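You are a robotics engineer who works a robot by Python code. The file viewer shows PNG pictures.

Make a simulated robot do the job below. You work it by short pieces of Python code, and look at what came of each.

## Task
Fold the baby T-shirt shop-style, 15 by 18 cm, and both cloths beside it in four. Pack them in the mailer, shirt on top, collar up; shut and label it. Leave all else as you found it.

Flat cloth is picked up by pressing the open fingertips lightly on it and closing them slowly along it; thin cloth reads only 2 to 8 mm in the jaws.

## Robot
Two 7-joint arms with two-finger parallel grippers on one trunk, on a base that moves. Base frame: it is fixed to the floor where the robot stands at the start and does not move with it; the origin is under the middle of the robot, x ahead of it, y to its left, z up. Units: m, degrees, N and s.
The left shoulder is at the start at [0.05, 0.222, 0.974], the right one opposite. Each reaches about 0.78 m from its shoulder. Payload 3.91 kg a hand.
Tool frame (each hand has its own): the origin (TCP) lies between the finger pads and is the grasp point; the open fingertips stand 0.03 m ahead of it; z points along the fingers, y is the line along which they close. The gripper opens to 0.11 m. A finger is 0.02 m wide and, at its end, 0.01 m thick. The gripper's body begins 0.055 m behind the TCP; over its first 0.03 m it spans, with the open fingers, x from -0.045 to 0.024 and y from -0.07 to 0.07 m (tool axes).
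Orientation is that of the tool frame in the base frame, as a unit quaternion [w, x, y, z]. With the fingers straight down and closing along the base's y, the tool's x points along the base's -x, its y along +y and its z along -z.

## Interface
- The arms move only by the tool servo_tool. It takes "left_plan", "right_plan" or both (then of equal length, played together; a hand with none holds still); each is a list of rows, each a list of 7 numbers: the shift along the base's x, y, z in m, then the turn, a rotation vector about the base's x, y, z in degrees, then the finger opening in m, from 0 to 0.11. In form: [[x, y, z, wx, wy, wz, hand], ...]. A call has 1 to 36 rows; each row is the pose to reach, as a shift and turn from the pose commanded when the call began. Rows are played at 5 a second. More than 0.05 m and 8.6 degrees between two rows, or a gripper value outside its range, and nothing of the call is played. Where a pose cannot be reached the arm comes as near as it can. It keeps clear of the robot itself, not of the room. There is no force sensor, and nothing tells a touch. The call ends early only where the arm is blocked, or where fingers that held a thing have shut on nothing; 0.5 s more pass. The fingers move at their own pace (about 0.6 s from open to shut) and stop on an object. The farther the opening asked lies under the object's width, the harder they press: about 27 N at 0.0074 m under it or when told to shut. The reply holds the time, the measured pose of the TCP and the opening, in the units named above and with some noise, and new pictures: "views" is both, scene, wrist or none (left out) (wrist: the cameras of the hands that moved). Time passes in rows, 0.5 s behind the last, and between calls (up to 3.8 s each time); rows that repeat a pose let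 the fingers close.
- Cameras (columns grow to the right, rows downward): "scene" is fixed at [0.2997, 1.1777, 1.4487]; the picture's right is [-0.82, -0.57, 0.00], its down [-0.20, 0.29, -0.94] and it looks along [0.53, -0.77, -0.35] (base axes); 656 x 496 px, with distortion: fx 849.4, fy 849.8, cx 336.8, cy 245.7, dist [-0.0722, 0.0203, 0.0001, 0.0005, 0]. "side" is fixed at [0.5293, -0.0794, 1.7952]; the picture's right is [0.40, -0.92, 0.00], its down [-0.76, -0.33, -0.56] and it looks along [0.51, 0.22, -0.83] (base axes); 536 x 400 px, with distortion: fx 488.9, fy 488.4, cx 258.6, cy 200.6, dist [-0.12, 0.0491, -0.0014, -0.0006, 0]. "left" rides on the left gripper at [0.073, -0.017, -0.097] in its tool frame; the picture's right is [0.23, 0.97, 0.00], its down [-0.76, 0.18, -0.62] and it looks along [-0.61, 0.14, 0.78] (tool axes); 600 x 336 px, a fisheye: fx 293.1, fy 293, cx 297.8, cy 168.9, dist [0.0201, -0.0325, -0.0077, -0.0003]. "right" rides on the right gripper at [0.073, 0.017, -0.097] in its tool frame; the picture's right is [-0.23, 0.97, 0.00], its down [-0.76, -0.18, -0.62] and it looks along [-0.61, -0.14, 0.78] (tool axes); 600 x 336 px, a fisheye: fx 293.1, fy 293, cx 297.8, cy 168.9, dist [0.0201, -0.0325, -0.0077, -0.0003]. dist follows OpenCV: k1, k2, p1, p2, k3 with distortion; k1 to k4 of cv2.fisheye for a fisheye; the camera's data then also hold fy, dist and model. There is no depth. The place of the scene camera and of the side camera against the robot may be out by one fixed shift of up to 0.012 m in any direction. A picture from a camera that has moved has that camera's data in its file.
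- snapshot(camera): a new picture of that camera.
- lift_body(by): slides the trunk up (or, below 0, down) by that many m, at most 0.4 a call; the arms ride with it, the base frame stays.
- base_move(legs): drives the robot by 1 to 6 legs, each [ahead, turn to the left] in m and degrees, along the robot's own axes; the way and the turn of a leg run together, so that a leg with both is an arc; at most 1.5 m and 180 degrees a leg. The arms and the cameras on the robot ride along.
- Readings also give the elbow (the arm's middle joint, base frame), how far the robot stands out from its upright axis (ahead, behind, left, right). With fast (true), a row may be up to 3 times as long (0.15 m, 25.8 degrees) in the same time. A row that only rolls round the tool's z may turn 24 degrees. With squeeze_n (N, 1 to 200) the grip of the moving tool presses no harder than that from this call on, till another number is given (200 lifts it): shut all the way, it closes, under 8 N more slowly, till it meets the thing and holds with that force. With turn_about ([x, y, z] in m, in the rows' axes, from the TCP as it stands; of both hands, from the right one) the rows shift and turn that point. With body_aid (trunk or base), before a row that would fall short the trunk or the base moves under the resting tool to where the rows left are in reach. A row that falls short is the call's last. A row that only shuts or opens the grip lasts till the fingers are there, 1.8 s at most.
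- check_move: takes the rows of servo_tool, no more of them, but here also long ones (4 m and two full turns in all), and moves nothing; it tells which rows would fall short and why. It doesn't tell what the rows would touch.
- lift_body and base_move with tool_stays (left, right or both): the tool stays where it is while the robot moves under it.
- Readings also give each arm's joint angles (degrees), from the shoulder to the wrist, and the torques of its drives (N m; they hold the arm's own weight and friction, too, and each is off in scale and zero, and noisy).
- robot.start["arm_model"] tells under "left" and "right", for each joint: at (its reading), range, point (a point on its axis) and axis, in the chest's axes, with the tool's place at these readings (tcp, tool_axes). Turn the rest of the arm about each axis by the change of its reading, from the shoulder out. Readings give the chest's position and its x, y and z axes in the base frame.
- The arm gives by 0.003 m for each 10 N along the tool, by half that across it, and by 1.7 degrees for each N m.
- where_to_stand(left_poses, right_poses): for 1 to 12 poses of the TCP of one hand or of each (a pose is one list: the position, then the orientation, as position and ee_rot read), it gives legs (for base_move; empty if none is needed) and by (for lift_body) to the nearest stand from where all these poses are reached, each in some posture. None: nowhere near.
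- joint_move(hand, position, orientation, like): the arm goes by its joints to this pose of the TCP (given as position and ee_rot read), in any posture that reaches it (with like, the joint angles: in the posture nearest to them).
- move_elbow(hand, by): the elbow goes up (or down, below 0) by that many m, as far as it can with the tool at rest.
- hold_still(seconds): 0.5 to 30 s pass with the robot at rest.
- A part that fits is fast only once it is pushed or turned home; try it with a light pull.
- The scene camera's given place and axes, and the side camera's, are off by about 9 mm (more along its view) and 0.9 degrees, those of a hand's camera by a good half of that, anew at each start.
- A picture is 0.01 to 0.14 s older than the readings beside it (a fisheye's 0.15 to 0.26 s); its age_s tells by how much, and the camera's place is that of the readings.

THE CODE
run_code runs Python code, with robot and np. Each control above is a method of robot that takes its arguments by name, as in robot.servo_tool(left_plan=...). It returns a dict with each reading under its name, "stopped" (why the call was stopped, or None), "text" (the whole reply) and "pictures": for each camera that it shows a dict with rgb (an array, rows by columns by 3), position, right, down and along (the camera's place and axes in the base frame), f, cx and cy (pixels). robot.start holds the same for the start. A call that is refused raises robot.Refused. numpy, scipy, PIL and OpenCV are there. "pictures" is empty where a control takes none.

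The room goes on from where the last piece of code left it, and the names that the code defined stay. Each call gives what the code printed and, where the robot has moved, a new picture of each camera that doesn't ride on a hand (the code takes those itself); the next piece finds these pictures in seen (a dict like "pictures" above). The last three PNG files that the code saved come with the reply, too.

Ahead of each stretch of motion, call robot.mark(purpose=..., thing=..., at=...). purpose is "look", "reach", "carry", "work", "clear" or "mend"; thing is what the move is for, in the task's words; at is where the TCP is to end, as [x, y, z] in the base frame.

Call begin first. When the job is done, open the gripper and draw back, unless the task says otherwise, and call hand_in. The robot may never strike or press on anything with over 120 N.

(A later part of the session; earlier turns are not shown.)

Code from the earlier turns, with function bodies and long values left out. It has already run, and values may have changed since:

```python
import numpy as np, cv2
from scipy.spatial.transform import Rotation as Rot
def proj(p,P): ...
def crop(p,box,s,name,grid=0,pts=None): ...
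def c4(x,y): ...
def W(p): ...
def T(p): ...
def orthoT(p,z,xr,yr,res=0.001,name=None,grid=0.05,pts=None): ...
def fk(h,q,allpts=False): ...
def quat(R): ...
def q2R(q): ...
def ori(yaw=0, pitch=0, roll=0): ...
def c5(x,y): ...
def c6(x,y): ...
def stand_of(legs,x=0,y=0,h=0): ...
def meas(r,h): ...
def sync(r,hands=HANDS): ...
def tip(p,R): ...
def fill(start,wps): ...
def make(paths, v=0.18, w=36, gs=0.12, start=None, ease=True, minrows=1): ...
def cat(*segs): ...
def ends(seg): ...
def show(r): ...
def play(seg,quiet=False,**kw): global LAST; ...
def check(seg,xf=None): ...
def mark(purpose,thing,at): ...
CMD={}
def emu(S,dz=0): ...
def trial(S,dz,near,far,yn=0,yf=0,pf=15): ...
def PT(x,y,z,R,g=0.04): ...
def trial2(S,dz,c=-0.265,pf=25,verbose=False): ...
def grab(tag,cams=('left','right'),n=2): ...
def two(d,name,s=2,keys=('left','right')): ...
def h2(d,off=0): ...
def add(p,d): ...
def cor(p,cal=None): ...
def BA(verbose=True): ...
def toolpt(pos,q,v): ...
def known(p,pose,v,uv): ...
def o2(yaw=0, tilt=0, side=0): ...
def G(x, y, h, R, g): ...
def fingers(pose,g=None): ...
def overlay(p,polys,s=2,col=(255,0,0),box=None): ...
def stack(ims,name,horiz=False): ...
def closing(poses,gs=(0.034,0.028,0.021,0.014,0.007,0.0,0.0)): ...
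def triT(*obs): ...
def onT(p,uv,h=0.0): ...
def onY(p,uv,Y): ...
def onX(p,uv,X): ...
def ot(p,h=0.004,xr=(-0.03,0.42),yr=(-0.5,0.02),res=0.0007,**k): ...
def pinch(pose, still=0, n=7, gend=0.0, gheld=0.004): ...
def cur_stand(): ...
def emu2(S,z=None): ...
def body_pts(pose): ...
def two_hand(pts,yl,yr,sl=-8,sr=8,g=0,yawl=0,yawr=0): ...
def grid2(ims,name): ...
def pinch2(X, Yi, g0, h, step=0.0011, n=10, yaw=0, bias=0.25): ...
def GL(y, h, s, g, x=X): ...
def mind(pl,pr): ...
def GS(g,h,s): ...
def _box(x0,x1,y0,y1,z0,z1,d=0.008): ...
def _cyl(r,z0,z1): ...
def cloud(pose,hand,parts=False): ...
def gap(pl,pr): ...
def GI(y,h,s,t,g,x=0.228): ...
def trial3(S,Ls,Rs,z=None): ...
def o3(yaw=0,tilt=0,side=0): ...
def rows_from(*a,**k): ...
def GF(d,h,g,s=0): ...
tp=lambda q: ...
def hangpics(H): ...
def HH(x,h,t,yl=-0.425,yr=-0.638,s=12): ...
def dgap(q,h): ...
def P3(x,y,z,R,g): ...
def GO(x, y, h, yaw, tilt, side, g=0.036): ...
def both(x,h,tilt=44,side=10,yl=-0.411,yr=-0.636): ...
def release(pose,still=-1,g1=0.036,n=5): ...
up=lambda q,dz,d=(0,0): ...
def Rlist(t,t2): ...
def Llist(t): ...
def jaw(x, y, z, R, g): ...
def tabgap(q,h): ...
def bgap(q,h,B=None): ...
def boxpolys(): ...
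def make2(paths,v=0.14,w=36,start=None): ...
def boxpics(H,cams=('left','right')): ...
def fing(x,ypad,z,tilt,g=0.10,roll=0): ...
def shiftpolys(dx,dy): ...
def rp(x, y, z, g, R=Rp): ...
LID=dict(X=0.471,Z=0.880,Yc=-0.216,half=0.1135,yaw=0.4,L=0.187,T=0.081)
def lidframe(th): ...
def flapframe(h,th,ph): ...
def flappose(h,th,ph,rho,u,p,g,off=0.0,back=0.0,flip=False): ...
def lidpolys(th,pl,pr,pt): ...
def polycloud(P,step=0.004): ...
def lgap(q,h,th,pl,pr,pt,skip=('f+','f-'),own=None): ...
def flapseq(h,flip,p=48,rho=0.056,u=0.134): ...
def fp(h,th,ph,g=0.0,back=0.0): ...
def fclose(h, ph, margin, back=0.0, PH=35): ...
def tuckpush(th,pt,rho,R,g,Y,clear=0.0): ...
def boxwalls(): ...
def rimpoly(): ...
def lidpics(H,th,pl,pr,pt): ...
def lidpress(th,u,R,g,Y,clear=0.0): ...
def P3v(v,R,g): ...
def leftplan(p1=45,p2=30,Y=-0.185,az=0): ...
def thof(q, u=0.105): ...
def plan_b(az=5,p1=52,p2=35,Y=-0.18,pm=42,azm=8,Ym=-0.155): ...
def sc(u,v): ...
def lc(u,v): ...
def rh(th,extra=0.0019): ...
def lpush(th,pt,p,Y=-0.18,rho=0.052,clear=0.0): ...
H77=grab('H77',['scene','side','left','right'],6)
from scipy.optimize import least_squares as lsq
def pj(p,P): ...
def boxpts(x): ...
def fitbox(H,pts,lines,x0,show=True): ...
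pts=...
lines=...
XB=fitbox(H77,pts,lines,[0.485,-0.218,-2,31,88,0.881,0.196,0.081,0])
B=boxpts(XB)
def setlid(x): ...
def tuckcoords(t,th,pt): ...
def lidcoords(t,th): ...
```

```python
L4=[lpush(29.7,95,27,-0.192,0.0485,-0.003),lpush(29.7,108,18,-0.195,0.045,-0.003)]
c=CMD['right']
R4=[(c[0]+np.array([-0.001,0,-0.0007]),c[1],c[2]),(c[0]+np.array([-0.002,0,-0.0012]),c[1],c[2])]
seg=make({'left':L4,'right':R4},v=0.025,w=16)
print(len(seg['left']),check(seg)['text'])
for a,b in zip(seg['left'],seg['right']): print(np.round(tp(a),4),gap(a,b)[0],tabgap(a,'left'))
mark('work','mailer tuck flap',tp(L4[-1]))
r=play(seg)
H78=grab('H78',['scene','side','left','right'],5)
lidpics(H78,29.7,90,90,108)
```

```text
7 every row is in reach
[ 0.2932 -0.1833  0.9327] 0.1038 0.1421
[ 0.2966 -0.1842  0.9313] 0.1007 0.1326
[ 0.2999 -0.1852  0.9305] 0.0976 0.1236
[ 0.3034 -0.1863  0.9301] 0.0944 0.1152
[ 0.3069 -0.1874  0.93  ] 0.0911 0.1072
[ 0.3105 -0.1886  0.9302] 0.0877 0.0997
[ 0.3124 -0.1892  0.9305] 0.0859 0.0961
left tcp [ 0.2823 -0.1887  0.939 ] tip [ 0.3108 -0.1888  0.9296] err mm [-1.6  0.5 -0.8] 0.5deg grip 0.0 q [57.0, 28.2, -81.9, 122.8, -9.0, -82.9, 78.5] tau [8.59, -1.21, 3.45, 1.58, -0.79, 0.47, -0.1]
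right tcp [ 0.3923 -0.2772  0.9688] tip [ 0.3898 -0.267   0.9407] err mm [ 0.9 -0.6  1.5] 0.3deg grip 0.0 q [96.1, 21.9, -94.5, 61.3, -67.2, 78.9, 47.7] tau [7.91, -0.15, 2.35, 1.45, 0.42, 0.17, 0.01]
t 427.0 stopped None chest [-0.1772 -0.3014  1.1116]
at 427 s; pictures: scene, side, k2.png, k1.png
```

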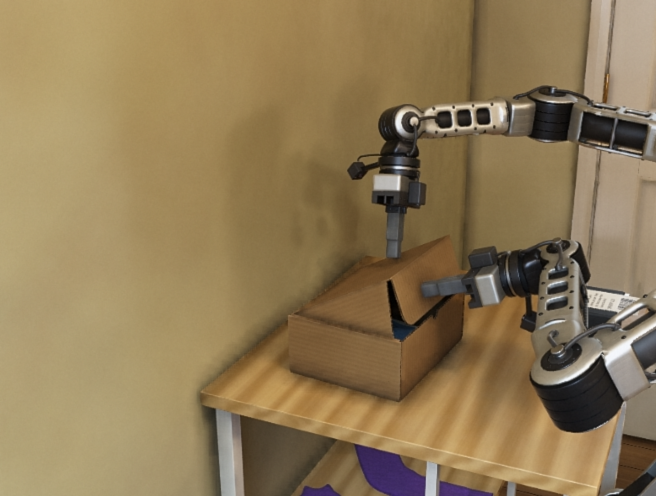

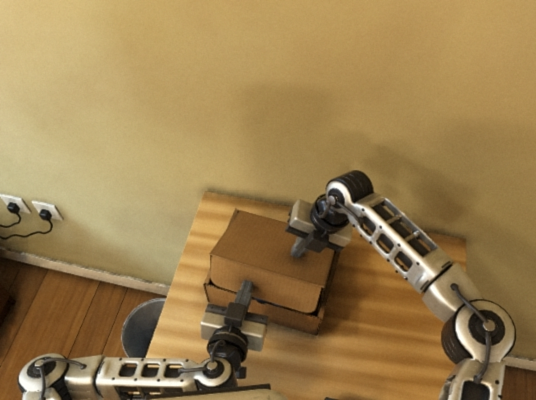

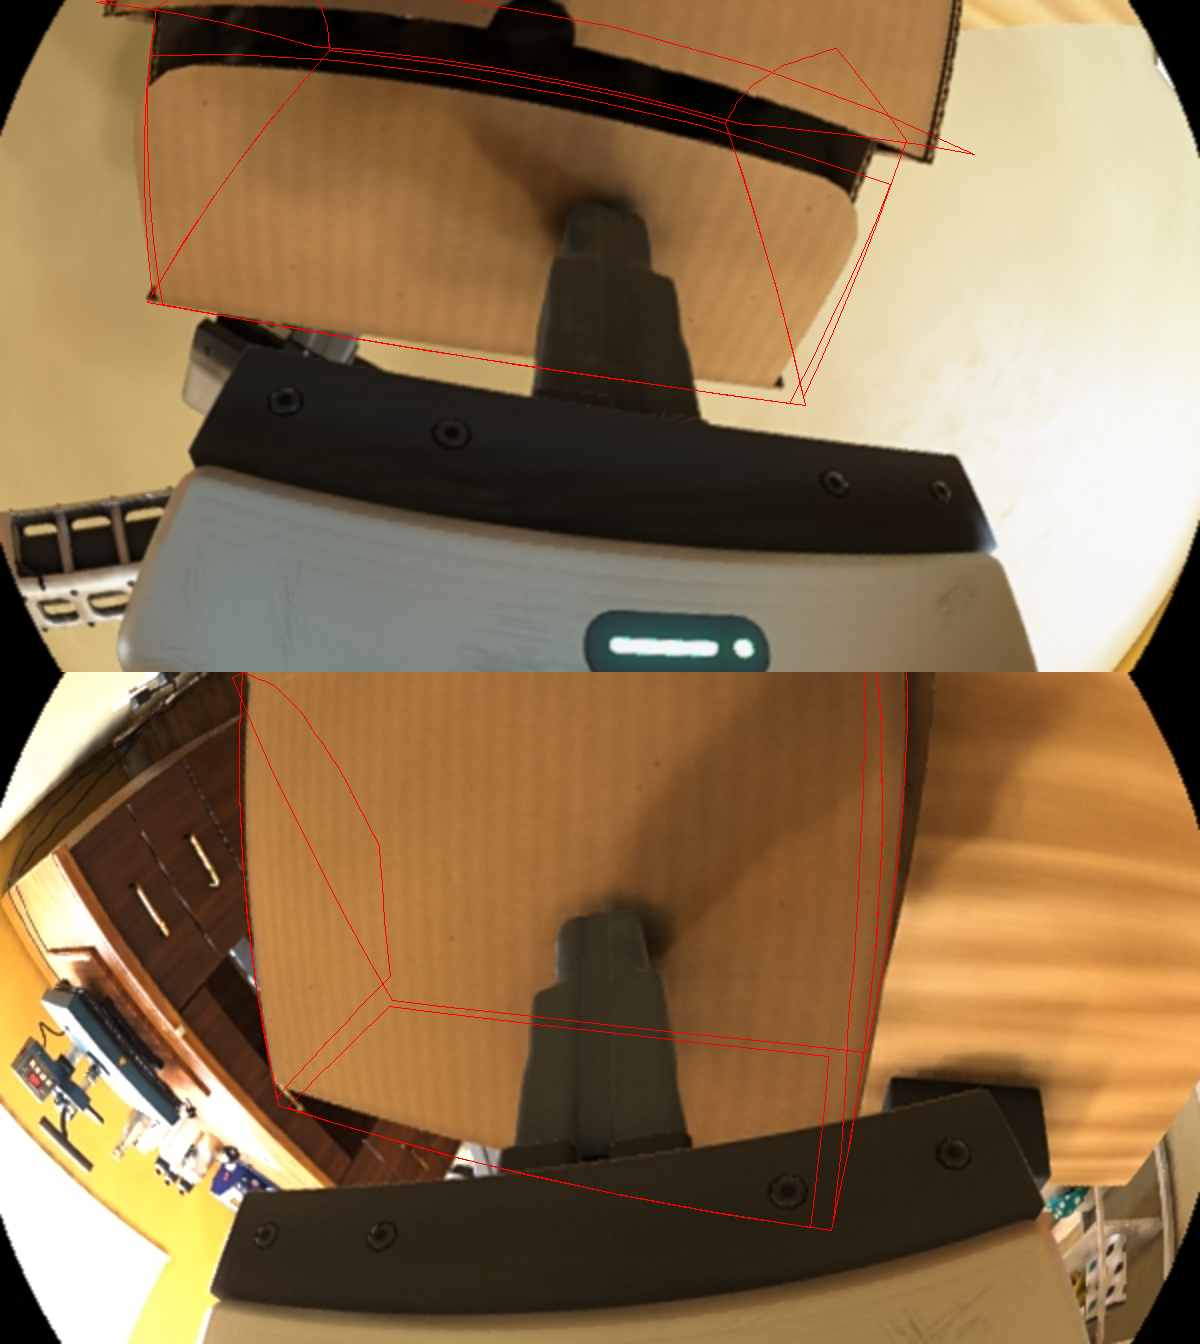

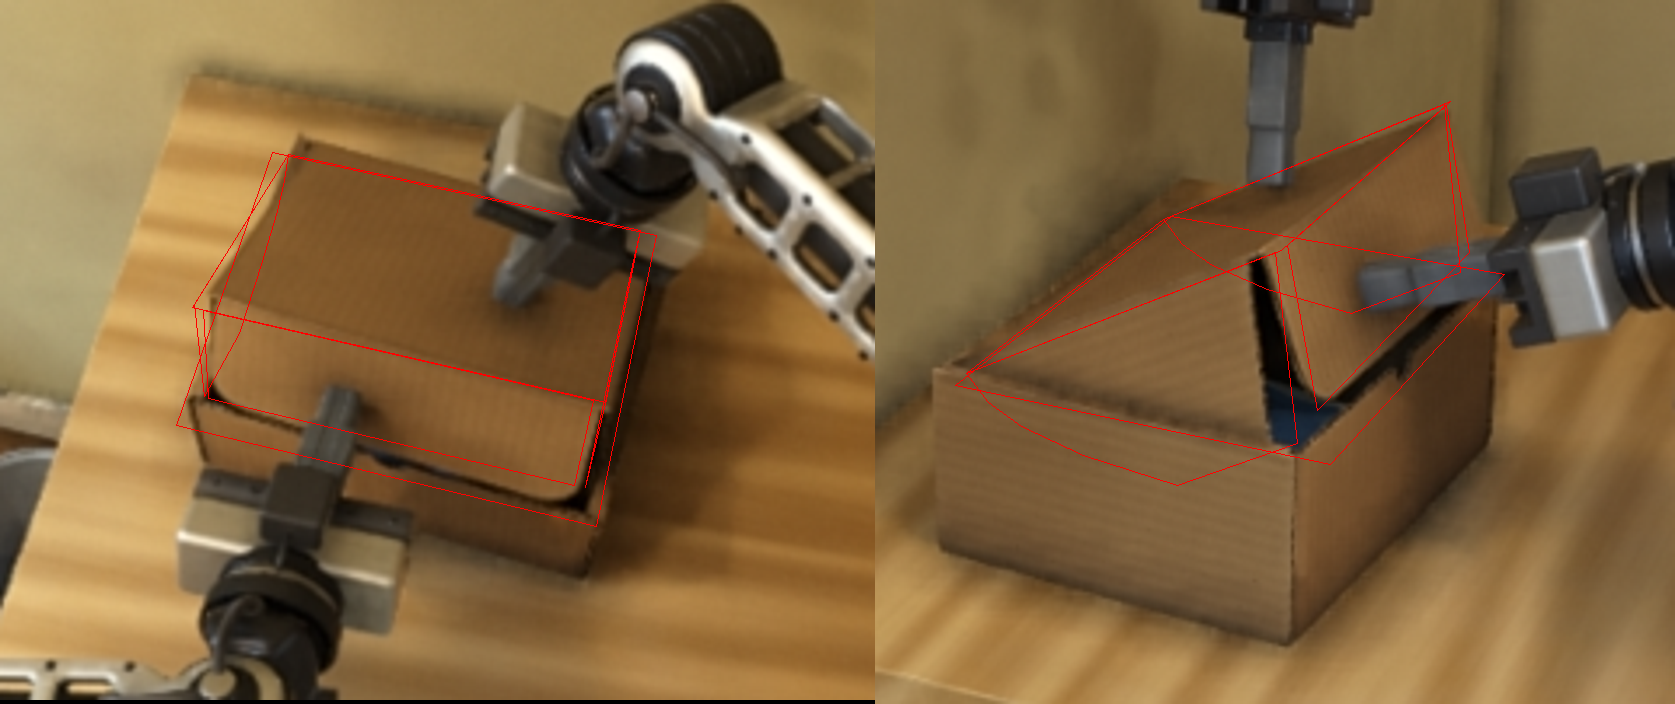

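```python
crop(H78['scene'],(280,225,475,410),7,'a.png',grid=10)
crop(H78['left'],(40,0,490,210),3.4,'b.png',grid=20)
crop(H78['side'],(190,200,345,345),8,'c.png',grid=10)
```

```text
at 427 s; pictures: a.png, b.png, c.png
```

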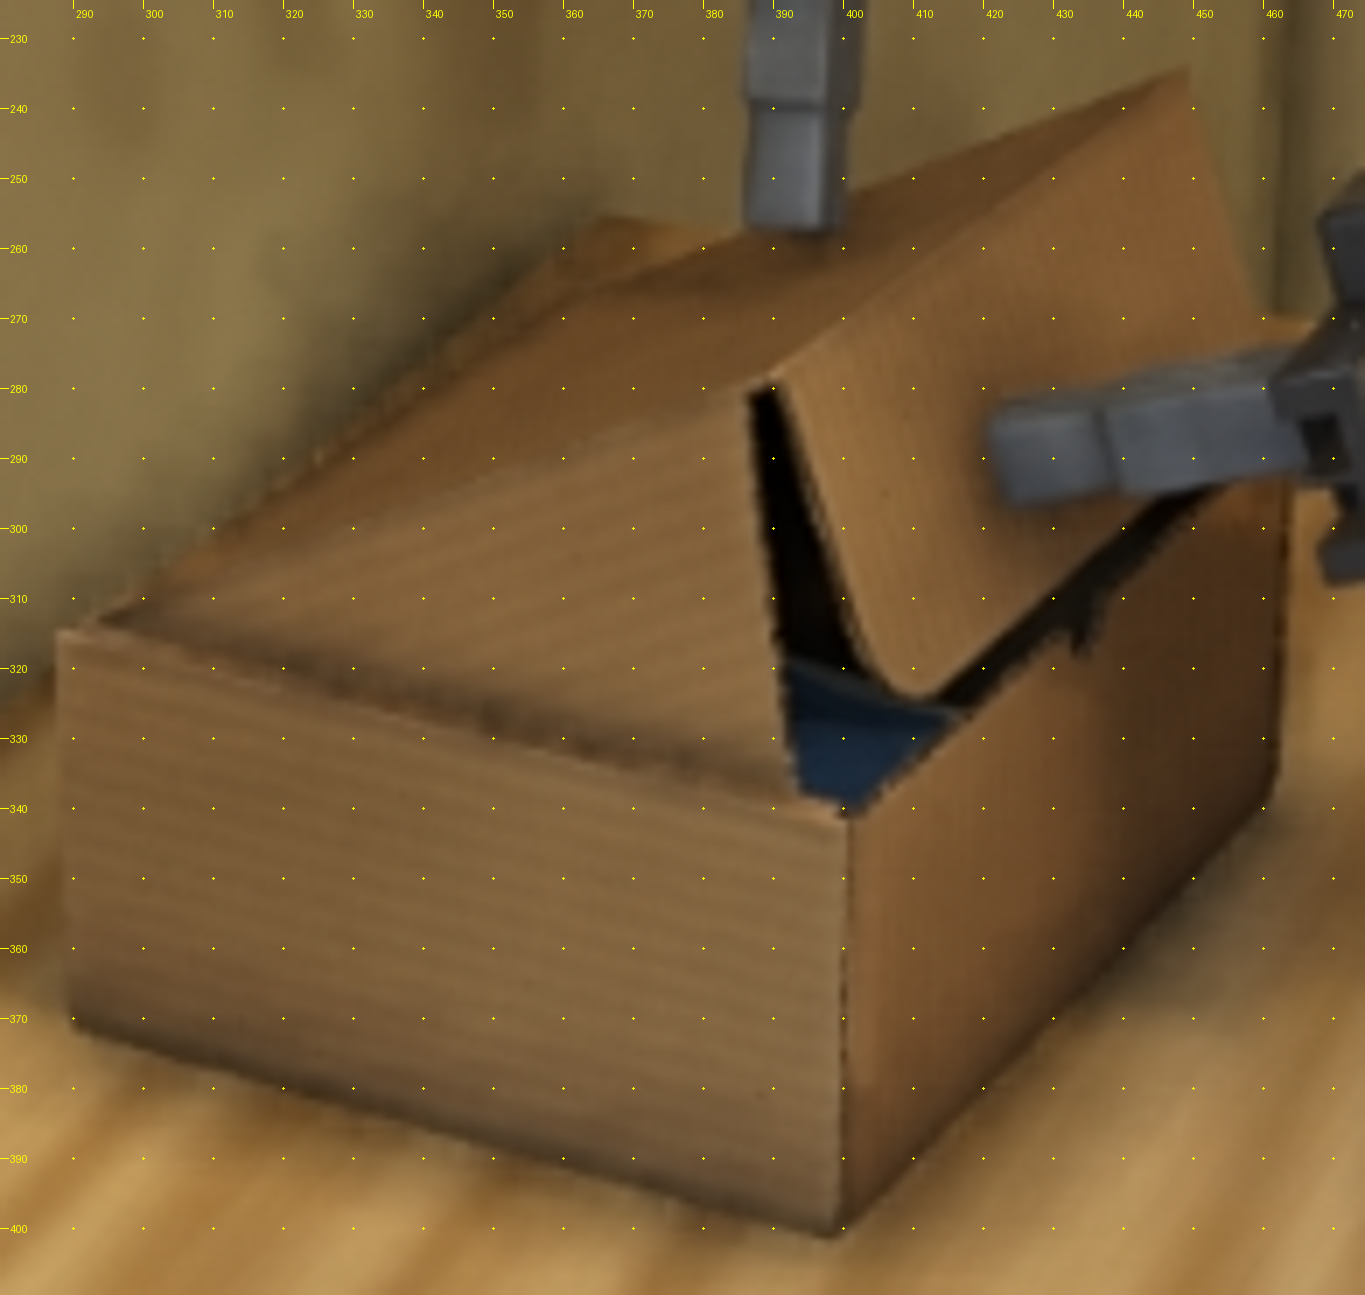

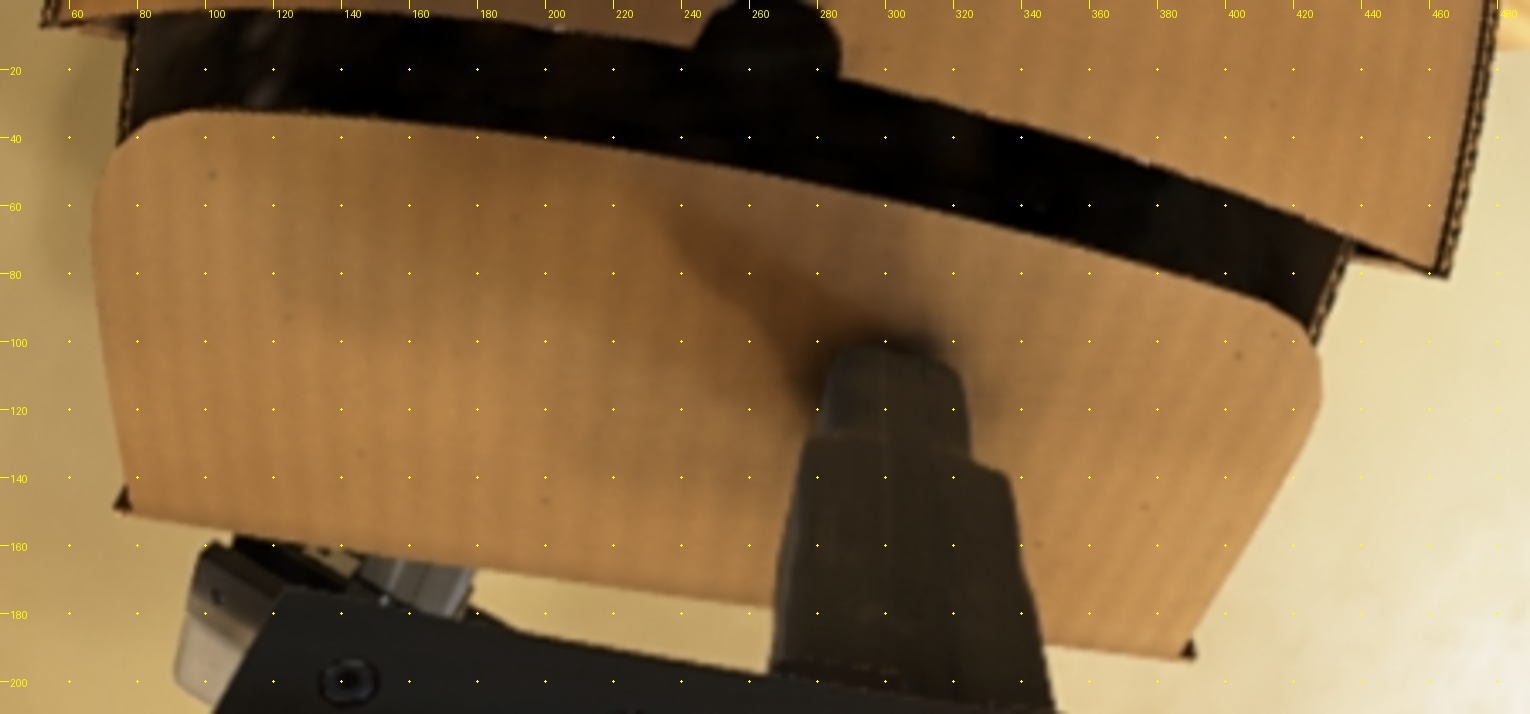

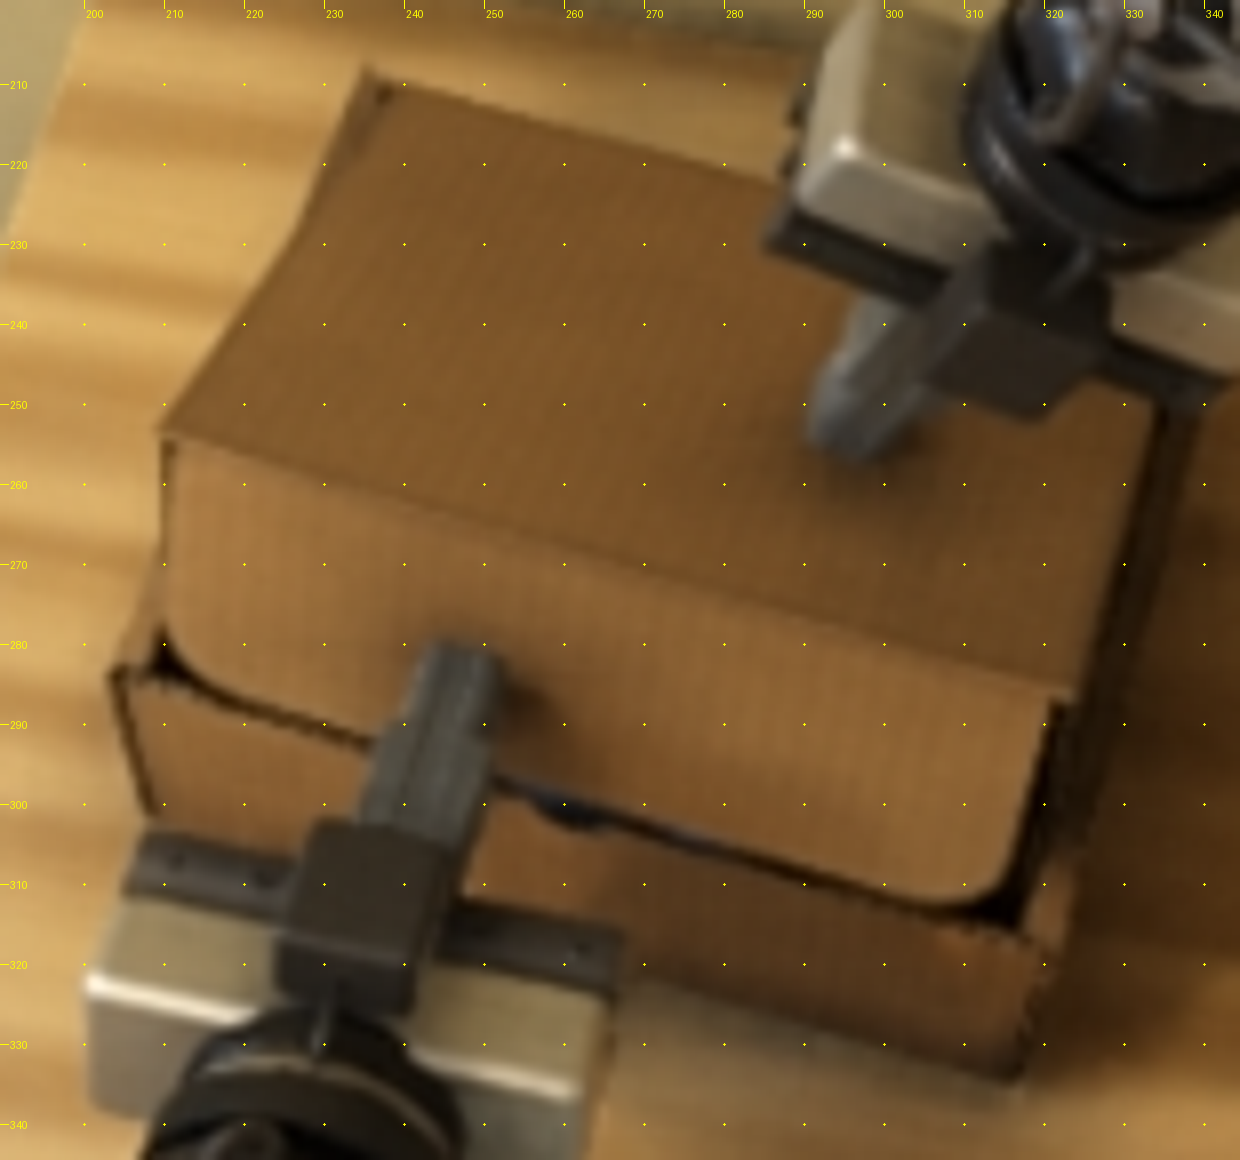

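```python
pts=[('scene','FL',(400.8,341),1),('scene','BL',(287.5,314.5),1),('scene','FLb',(399.3,401),0.7),('scene','BLb',(289,371),0.7),('scene','FRb',(462,337),0.5),('scene','CL',(389.5,276.7),0.7),('scene','CR',(449.3,234.2),1),
 ('left','FL',(465.5,81),0.7),('left','FR',(52,8),0.4),('left','CL',(391.3,193.2),0.7),('left','CR',(73,149.3),0.7),
 ('side','BL',(235,208),1),('side','CL',(209.3,253.3),1),('side','CR',(323.5,286.7),1),('side','FL',(203,283),1),('side','FR',(321,318),0.7),('side','FRb',(317,334.5),0.7)]
lines=[('left',('TL','TR'),(140,33.5),0.7),('left',('TL','TR'),(260,49.5),0.7),('left',('TL','TR'),(380,79.5),0.7),('scene',('TL','TR'),(420,317.5),1),('scene',('TL','TR'),(440,299),1),('side',('TL','TR'),(290,308.7),1),('side',('TL','TR'),(230,290.3),1)]
XB=fitbox(H78,pts,lines,XB)
B=boxpts(XB); print({k:v.round(4) for k,v in B.items()})
setlid(XB)
print(tuckcoords(np.array([0.3108,-0.1888,0.9296]),XB[3],XB[4]),lidcoords(np.array([0.3898,-0.267,0.9407]),XB[3]))
```

```text
{'X': np.float64(0.4926), 'Yc': np.float64(-0.2358), 'yaw': np.float64(-5.2421), 'th': np.float64(28.481), 'pt': np.float64(94.7635), 'Z': np.float64(0.8815), 'D': np.float64(0.1931), 'T': np.float64(0.0807), 'tilt': np.float64(0.313)}
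[ 0.4 -1.4  1.6 -1.2  0.6 -1.1  1.4 -0.7 -0.1 -0.3 -0.7  0.1  0.  -2.2  0.4 -1.5 -0.6 -0.4  1.6 -1.2 -0.6 -1.1 -0.1 -0.7 -1.7 -1.4 -0.3 -1.6 -0.1
 -0.2 -0.8 -0.3 -1.2  0.2 -0.7 -0.2  1.1 -0.3  0.3 -0.2  0.3  0.2 -1.2 -0.1  0.2]
{'FL': array([ 0.3115, -0.0957,  0.8826]), 'FR': array([ 0.2891, -0.3406,  0.8826]), 'BL': array([ 0.5058, -0.1135,  0.8815]), 'BR': array([ 0.4833, -0.3585,  0.8815]), 'FLb': array([ 0.311 , -0.0956,  0.7826]), 'FRb': array([ 0.2885, -0.3406,  0.7826]), 'BLb': array([ 0.5053, -0.1135,  0.7815]), 'CL': array([ 0.3376, -0.1076,  0.9728]), 'CR': array([ 0.3168, -0.3337,  0.9728]), 'TL': array([ 0.3036, -0.118 ,  0.8991]), 'TR': array([ 0.2853, -0.3172,  0.8991])}
(np.float64(0.0462659071374669), np.float64(0.0001595847652718177), np.float64(-0.20560550492538085)) (np.float64(0.11568153784532077), np.float64(0.004559238244547704), np.float64(-0.2762606325383779))
at 427 s; pictures: none, as the robot has not moved
```

```python
H_,eu_,en_,ey_=lidframe(XB[3]); yc=LID['Yc']
L5=[lpush(28.5,101,15,yc+0.019,0.0447,-0.0048),lpush(28.5,111,12,yc+0.012,0.0425,-0.005)]
c=CMD['right']
R5=[(c[0]+ey_*0.011+np.array([-0.001,0,-0.0003]),c[1],c[2]),(c[0]+ey_*0.018+np.array([-0.002,0,-0.0005]),c[1],c[2])]
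seg=make({'left':L5,'right':R5},v=0.025,w=16)
print(len(seg['left']),check(seg)['text'])
print(np.round(tp(CMD['left']),4),np.round(tp(CMD['right']),4))
for a,b in zip(seg['left'],seg['right']): print(np.round(tp(a),4),np.round(tp(b),4),gap(a,b)[0],tabgap(a,'left'))
mark('work','mailer tuck flap',tp(L5[-1]))
r=play(seg)
H79=grab('H79',['scene','side','left','right'],5)
crop(H79['scene'],(280,225,475,410),7,'a.png',grid=10)
crop(H79['left'],(30,0,500,210),3.3,'b.png',grid=20)
crop(H79['side'],(190,200,345,345),8,'c.png',grid=10)
```

```text
6 every row is in reach
[ 0.3124 -0.1892  0.9305] [ 0.3887 -0.2663  0.9393]
[ 0.3129 -0.1914  0.9299] [ 0.3887 -0.2641  0.9392] 0.0827 0.0942
[ 0.3144 -0.1957  0.9291] [ 0.3887 -0.26    0.9391] 0.0765 0.0907
[ 0.3164 -0.1997  0.9287] [ 0.3887 -0.2563  0.939 ] 0.0707 0.0877
[ 0.3189 -0.2033  0.9289] [ 0.3887 -0.2529  0.9389] 0.0651 0.0848
[ 0.3222 -0.2067  0.9293] [ 0.3885 -0.2498  0.9388] 0.0593 0.082
[ 0.3241 -0.2083  0.9296] [ 0.3884 -0.2484  0.9388] 0.0564 0.0807
left tcp [ 0.2926 -0.2065  0.9348] tip [ 0.3219 -0.2063  0.9284] err mm [-2.2  1.8 -1. ] 0.5deg grip 0.0 q [55.2, 24.4, -84.1, 118.0, -18.7, -81.5, 81.5] tau [7.88, -3.03, 2.93, 2.77, -0.72, 0.83, -0.2]
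right tcp [ 0.3919 -0.261   0.9689] tip [ 0.3894 -0.251   0.9407] err mm [ 0.9 -2.3  2.1] 0.6deg grip 0.0 q [96.1, 18.9, -94.5, 58.8, -67.4, 79.0, 48.3] tau [7.74, -1.72, 2.87, 2.27, 1.0, -0.3, -0.01]
t 428.7 stopped None chest [-0.1774 -0.3015  1.1116]
at 429 s; pictures: scene, side, a.png, b.png, c.png
```

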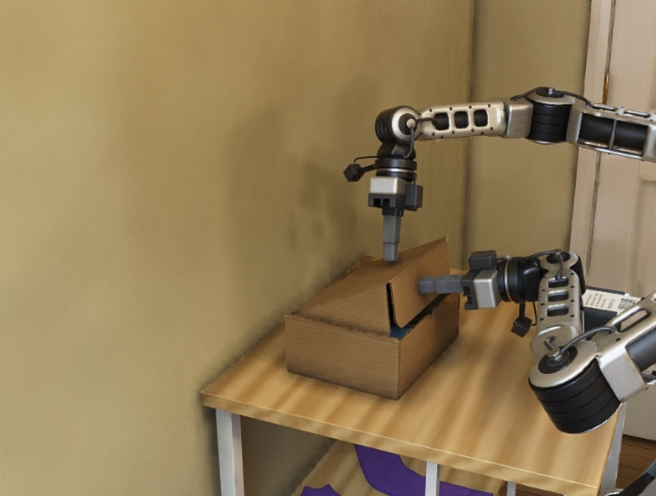

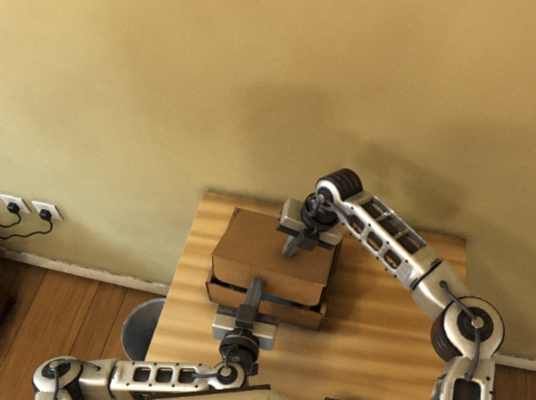

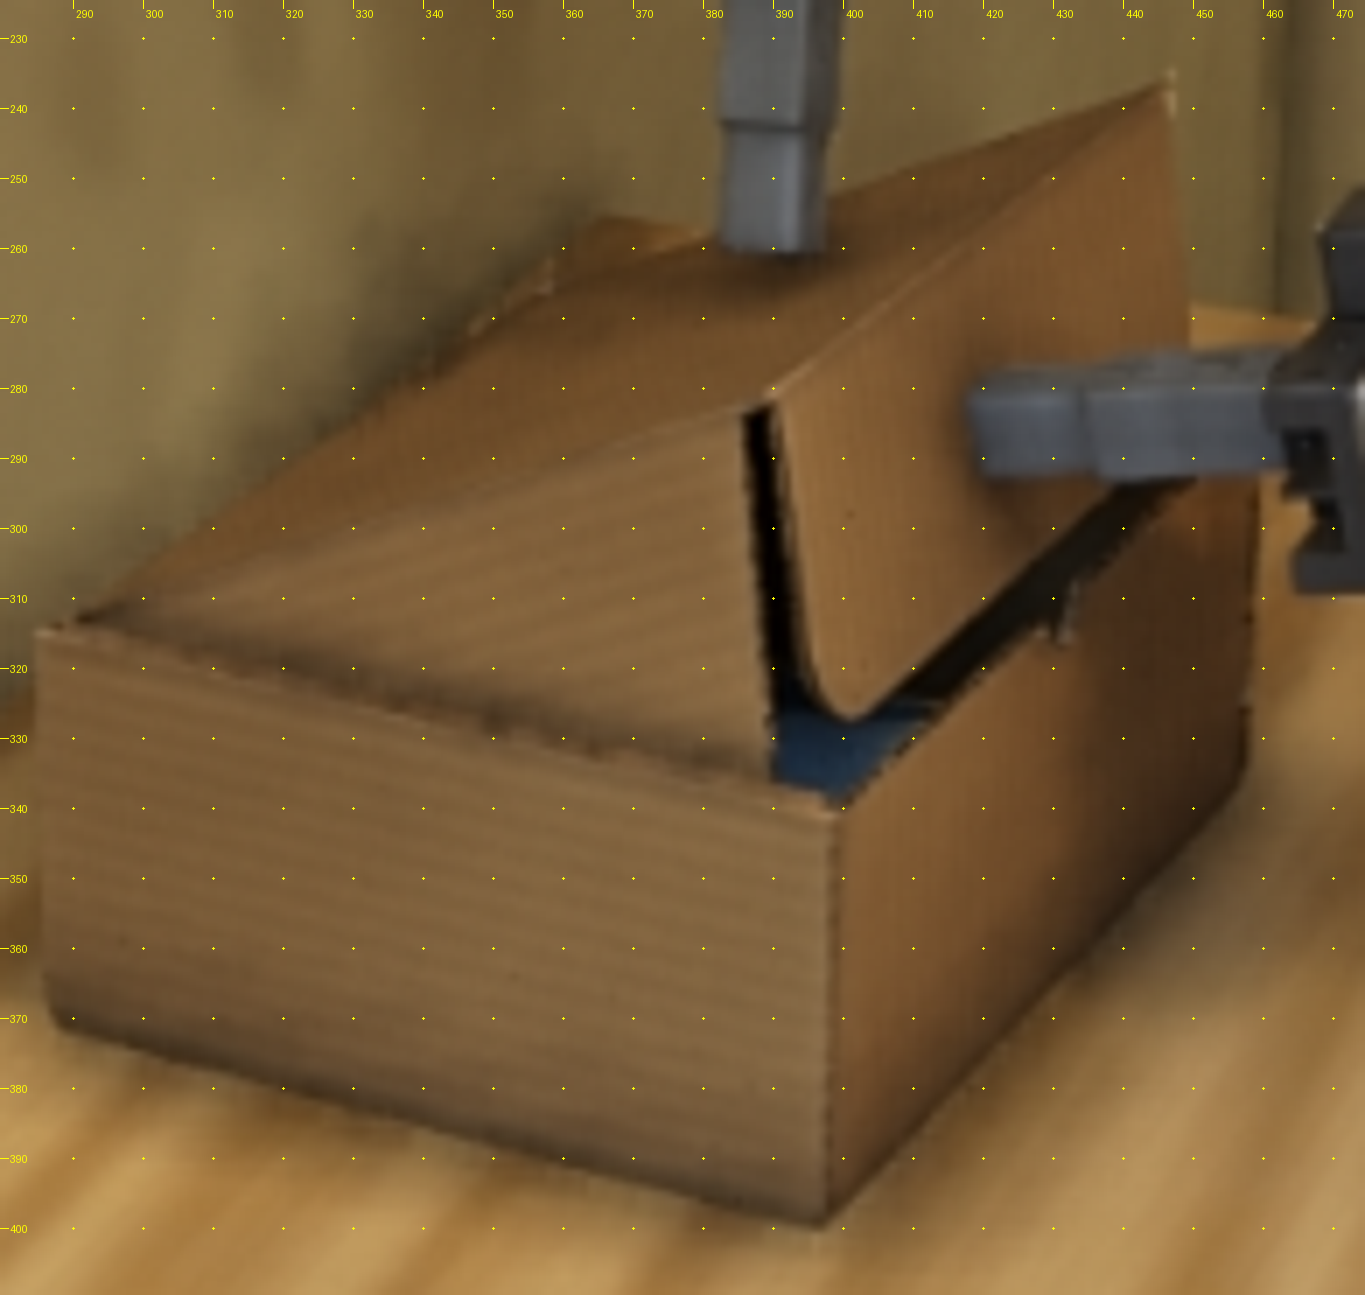

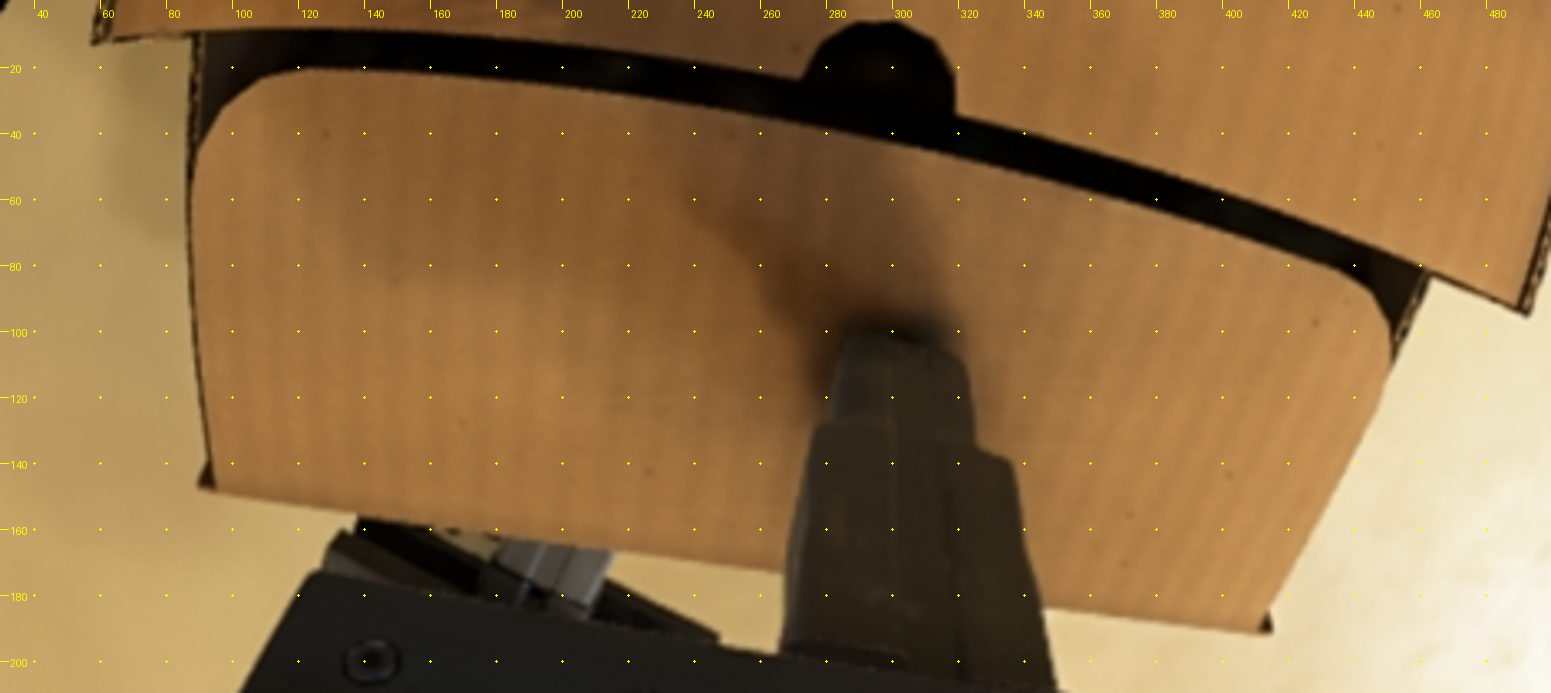

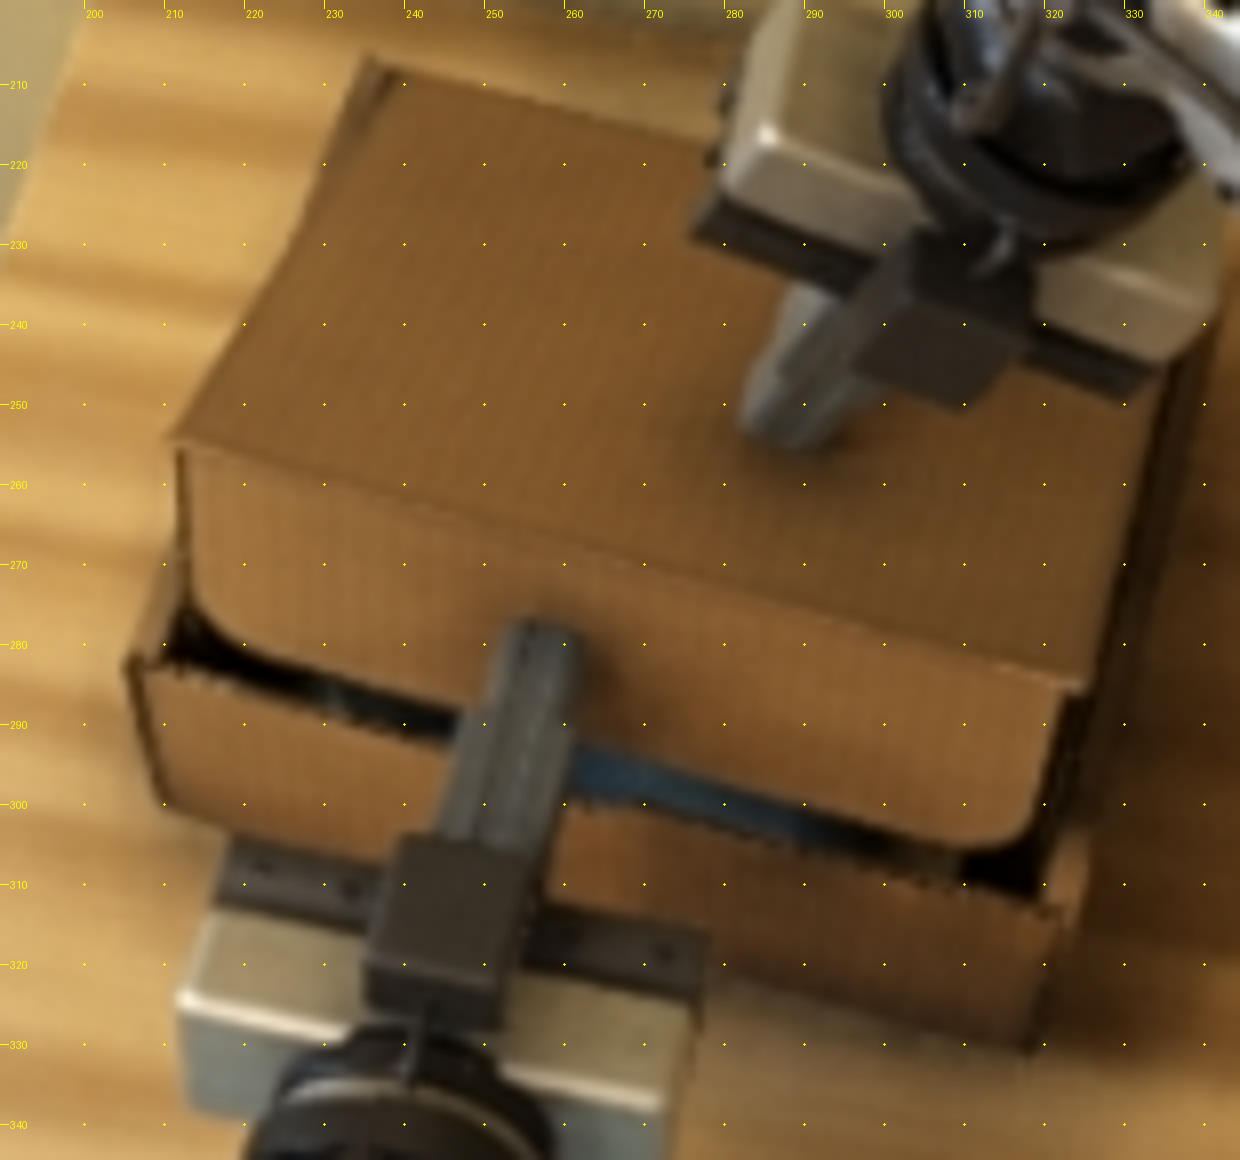

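```python
pts=[('scene','FL',(398.8,340),1),('scene','BL',(284.7,314.3),1),('scene','FLb',(397,399.5),0.7),('scene','BLb',(286.5,371),0.7),('scene','FRb',(457.7,335.5),0.5),('scene','CL',(388.5,279.7),0.7),('scene','CR',(446.8,236),1),
 ('left','FL',(493.3,95),0.7),('left','FR',(57.5,13),0.5),('left','CL',(415,191),0.7),('left','CR',(89.3,147),0.7),
 ('side','BL',(235.5,206.5),1),('side','CL',(210.5,254),1),('side','CR',(325,286),1),('side','FL',(205,282),1),('side','FR',(323,314),0.7),('side','FRb',(318.7,331),0.7)]
lines=[('left',('TL','TR'),(140,20.3),0.7),('left',('TL','TR'),(260,35),0.7),('left',('TL','TR'),(380,65.3),0.7),('scene',('TL','TR'),(410,321),1),('scene',('TL','TR'),(430,302),1),('side',('TL','TR'),(290,301.3),1),('side',('TL','TR'),(230,284),1)]
XB=fitbox(H79,pts,lines,XB)
B=boxpts(XB); print({k:v.round(4) for k,v in B.items()})
setlid(XB)
print(tuckcoords(np.array([0.3219,-0.2063,0.9284]),XB[3],XB[4]),lidcoords(np.array([0.3894,-0.251,0.9407]),XB[3]))
for th in (XB[3],26,25,24,23,22):
    for pt in (XB[4],108,110):
        a=np.radians(pt-th); print(round(th,1),round(pt,1),'depth',round(0.1895*np.cos(np.radians(th))+0.0807*np.cos(a),4),'z',round(0.1895*np.sin(np.radians(th))-0.0807*np.sin(a),4))
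```

```text
{'X': np.float64(0.4991), 'Yc': np.float64(-0.2348), 'yaw': np.float64(-4.2996), 'th': np.float64(26.5494), 'pt': np.float64(103.2316), 'Z': np.float64(0.8814), 'D': np.float64(0.1936), 'T': np.float64(0.0799), 'tilt': np.float64(0.4479)}
[ 0.5 -1.7  1.5 -1.1  1.  -0.9  1.3 -0.8  0.2 -0.3 -0.5  0.1 -0.4 -1.6  0.1 -1.  -0.4 -1.1  1.4 -0.6 -1.4 -1.  -0.6 -0.8 -1.7 -1.3 -0.7 -2.2 -0.7
 -0.8 -0.9  0.1 -1.2  0.4 -0.7 -0.1  1.  -0.4  0.2 -0.1  0.5  0.2 -1.  -0.4  0.3]
{'FL': array([ 0.3153, -0.0977,  0.8829]), 'FR': array([ 0.2969, -0.343 ,  0.8829]), 'BL': array([ 0.5103, -0.1123,  0.8814]), 'BR': array([ 0.4919, -0.3576,  0.8814]), 'FLb': array([ 0.3146, -0.0976,  0.7829]), 'FRb': array([ 0.2961, -0.3429,  0.7829]), 'BLb': array([ 0.5095, -0.1123,  0.7814]), 'CL': array([ 0.3392, -0.109 ,  0.9674]), 'CR': array([ 0.3222, -0.3354,  0.9674]), 'TL': array([ 0.3193, -0.121 ,  0.8898]), 'TR': array([ 0.3043, -0.3205,  0.8898])}
(np.float64(0.03883866864332036), np.float64(0.0003995866850482476), np.float64(-0.21966634532275242)) (np.float64(0.12328693286091852), np.float64(0.004687271690566124), np.float64(-0.2591798971399484))
26.5 103.2 depth 0.1881 z 0.0062
26.5 108 depth 0.1815 z 0.0049
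26.5 110 depth 0.1787 z 0.0045
26 103.2 depth 0.1882 z 0.0044
26 108 depth 0.1816 z 0.0032
26 110 depth 0.1788 z 0.0028
25 103.2 depth 0.1882 z 0.0011
25 108 depth 0.1816 z -0.0
25 110 depth 0.1788 z -0.0003
24 103.2 depth 0.1882 z -0.0022
24 108 depth 0.1816 z -0.0032
24 110 depth 0.1787 z -0.0034
23 103.2 depth 0.1881 z -0.0055
23 108 depth 0.1815 z -0.0063
23 110 depth 0.1787 z -0.0065
22 103.2 depth 0.188 z -0.0088
22 108 depth 0.1813 z -0.0095
22 110 depth 0.1785 z -0.0097
at 429 s; pictures: none, as the robot has not moved
```

```python
def rotH(q,dth,push=0.0,ori=True):
    H,eu,en,ey=lidframe(XB[3]); Rm=Rot.from_rotvec(-ey*np.radians(dth)).as_matrix()
    # dth>0 lowers the lid
    t=tp(q); ex=np.cross(ey,[0,0,1.]); t=H+Rm@(t+ex*push-H)
    return P3(t[0],t[1],t[2],(Rm@q[1] if ori else q[1]),q[2])
cl,cr=CMD['left'],CMD['right']
L6=[rotH(cl,0.3,0.0035),rotH(cl,2.5,0.004),rotH(cl,6,0.004)]
R6=[rotH(cr,0.3,0,False),rotH(cr,2.5,0,False),rotH(cr,6,0,False)]
seg=make({'left':L6,'right':R6},v=0.02,w=16)
print(len(seg['left']),check(seg)['text'])
for a,b in zip(seg['left'],seg['right']): print(np.round(tp(a),4),np.round(a[1][:,2],2),np.round(tp(b),4),gap(a,b)[0],tabgap(a,'left'))
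```

```text
8 every row is in reach
[ 0.3263 -0.2085  0.9293] [ 0.98 -0.   -0.21] [ 0.3882 -0.2484  0.9386] 0.0542 0.08
[ 0.3273 -0.2085  0.9278] [ 0.98 -0.   -0.19] [ 0.3877 -0.2484  0.9376] 0.053 0.077
[ 0.3267 -0.2085  0.9246] [ 0.98 -0.   -0.18] [ 0.3868 -0.2483  0.9356] 0.0528 0.0716
[ 0.3261 -0.2084  0.9214] [ 0.99 -0.   -0.16] [ 0.3858 -0.2482  0.9335] 0.0528 0.0662
[ 0.3255 -0.2084  0.9185] [ 0.99 -0.   -0.15] [ 0.3849 -0.2481  0.9317] 0.0528 0.0612
[ 0.3249 -0.2084  0.9156] [ 0.99 -0.   -0.13] [ 0.3841 -0.2481  0.9298] 0.0529 0.0562
[ 0.3243 -0.2083  0.9127] [ 0.99 -0.   -0.11] [ 0.3834 -0.248   0.928 ] 0.0531 0.0512
[ 0.324  -0.2083  0.9113] [ 0.99 -0.   -0.1 ] [ 0.383 -0.248  0.927] 0.0532 0.0487
at 429 s; pictures: scene, side
```

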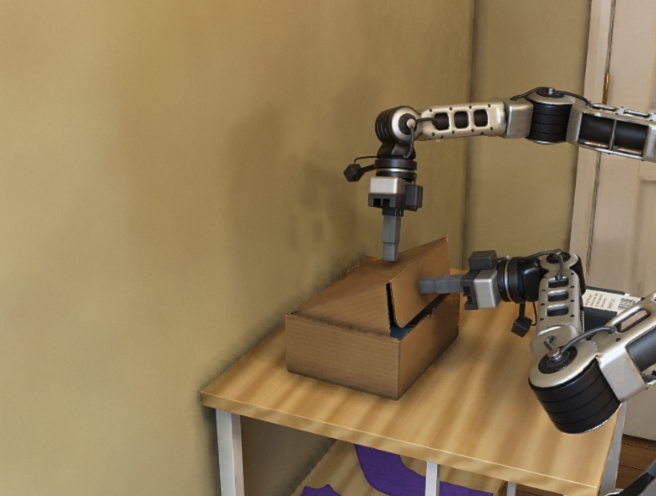

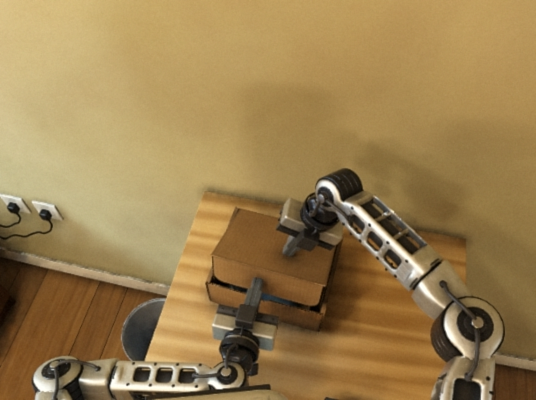

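```python
L6=[rotH(cl,0.3,0.0035),rotH(cl,2.5,0.004),rotH(cl,5,0.004)]
R6=[rotH(cr,0.3,0,False),rotH(cr,2.5,0,False),rotH(cr,5,0,False)]
seg=make({'left':L6,'right':R6},v=0.02,w=16)
mark('work','mailer lid',tp(R6[-1]))
r=play(seg)
H80=grab('H80',['scene','side','left','right'],5)
crop(H80['scene'],(280,225,475,410),7,'a.png',grid=10)
crop(H80['left'],(30,0,500,210),3.3,'b.png',grid=20)
crop(H80['side'],(190,200,345,345),8,'c.png',grid=10)
```

```text
left tcp [ 0.2928 -0.2075  0.9177] tip [ 0.3225 -0.2074  0.914 ] err mm [-2.   0.8 -0.3] 0.1deg grip 0.0 q [52.8, 24.6, -87.7, 114.8, -28.8, -78.6, 87.2] tau [7.97, -2.53, 2.87, 2.47, -0.88, 0.75, -0.08]
right tcp [ 0.388  -0.26    0.9598] tip [ 0.3856 -0.2499  0.9316] err mm [ 1.6 -1.7  2.7] 0.6deg grip 0.0 q [95.3, 19.6, -94.8, 60.7, -68.0, 77.6, 49.2] tau [7.6, -0.48, 2.64, 1.97, 0.95, -0.02, -0.02]
t 430.4 stopped None chest [-0.1773 -0.3014  1.1116]
at 430 s; pictures: scene, side, a.png, b.png, c.png
```

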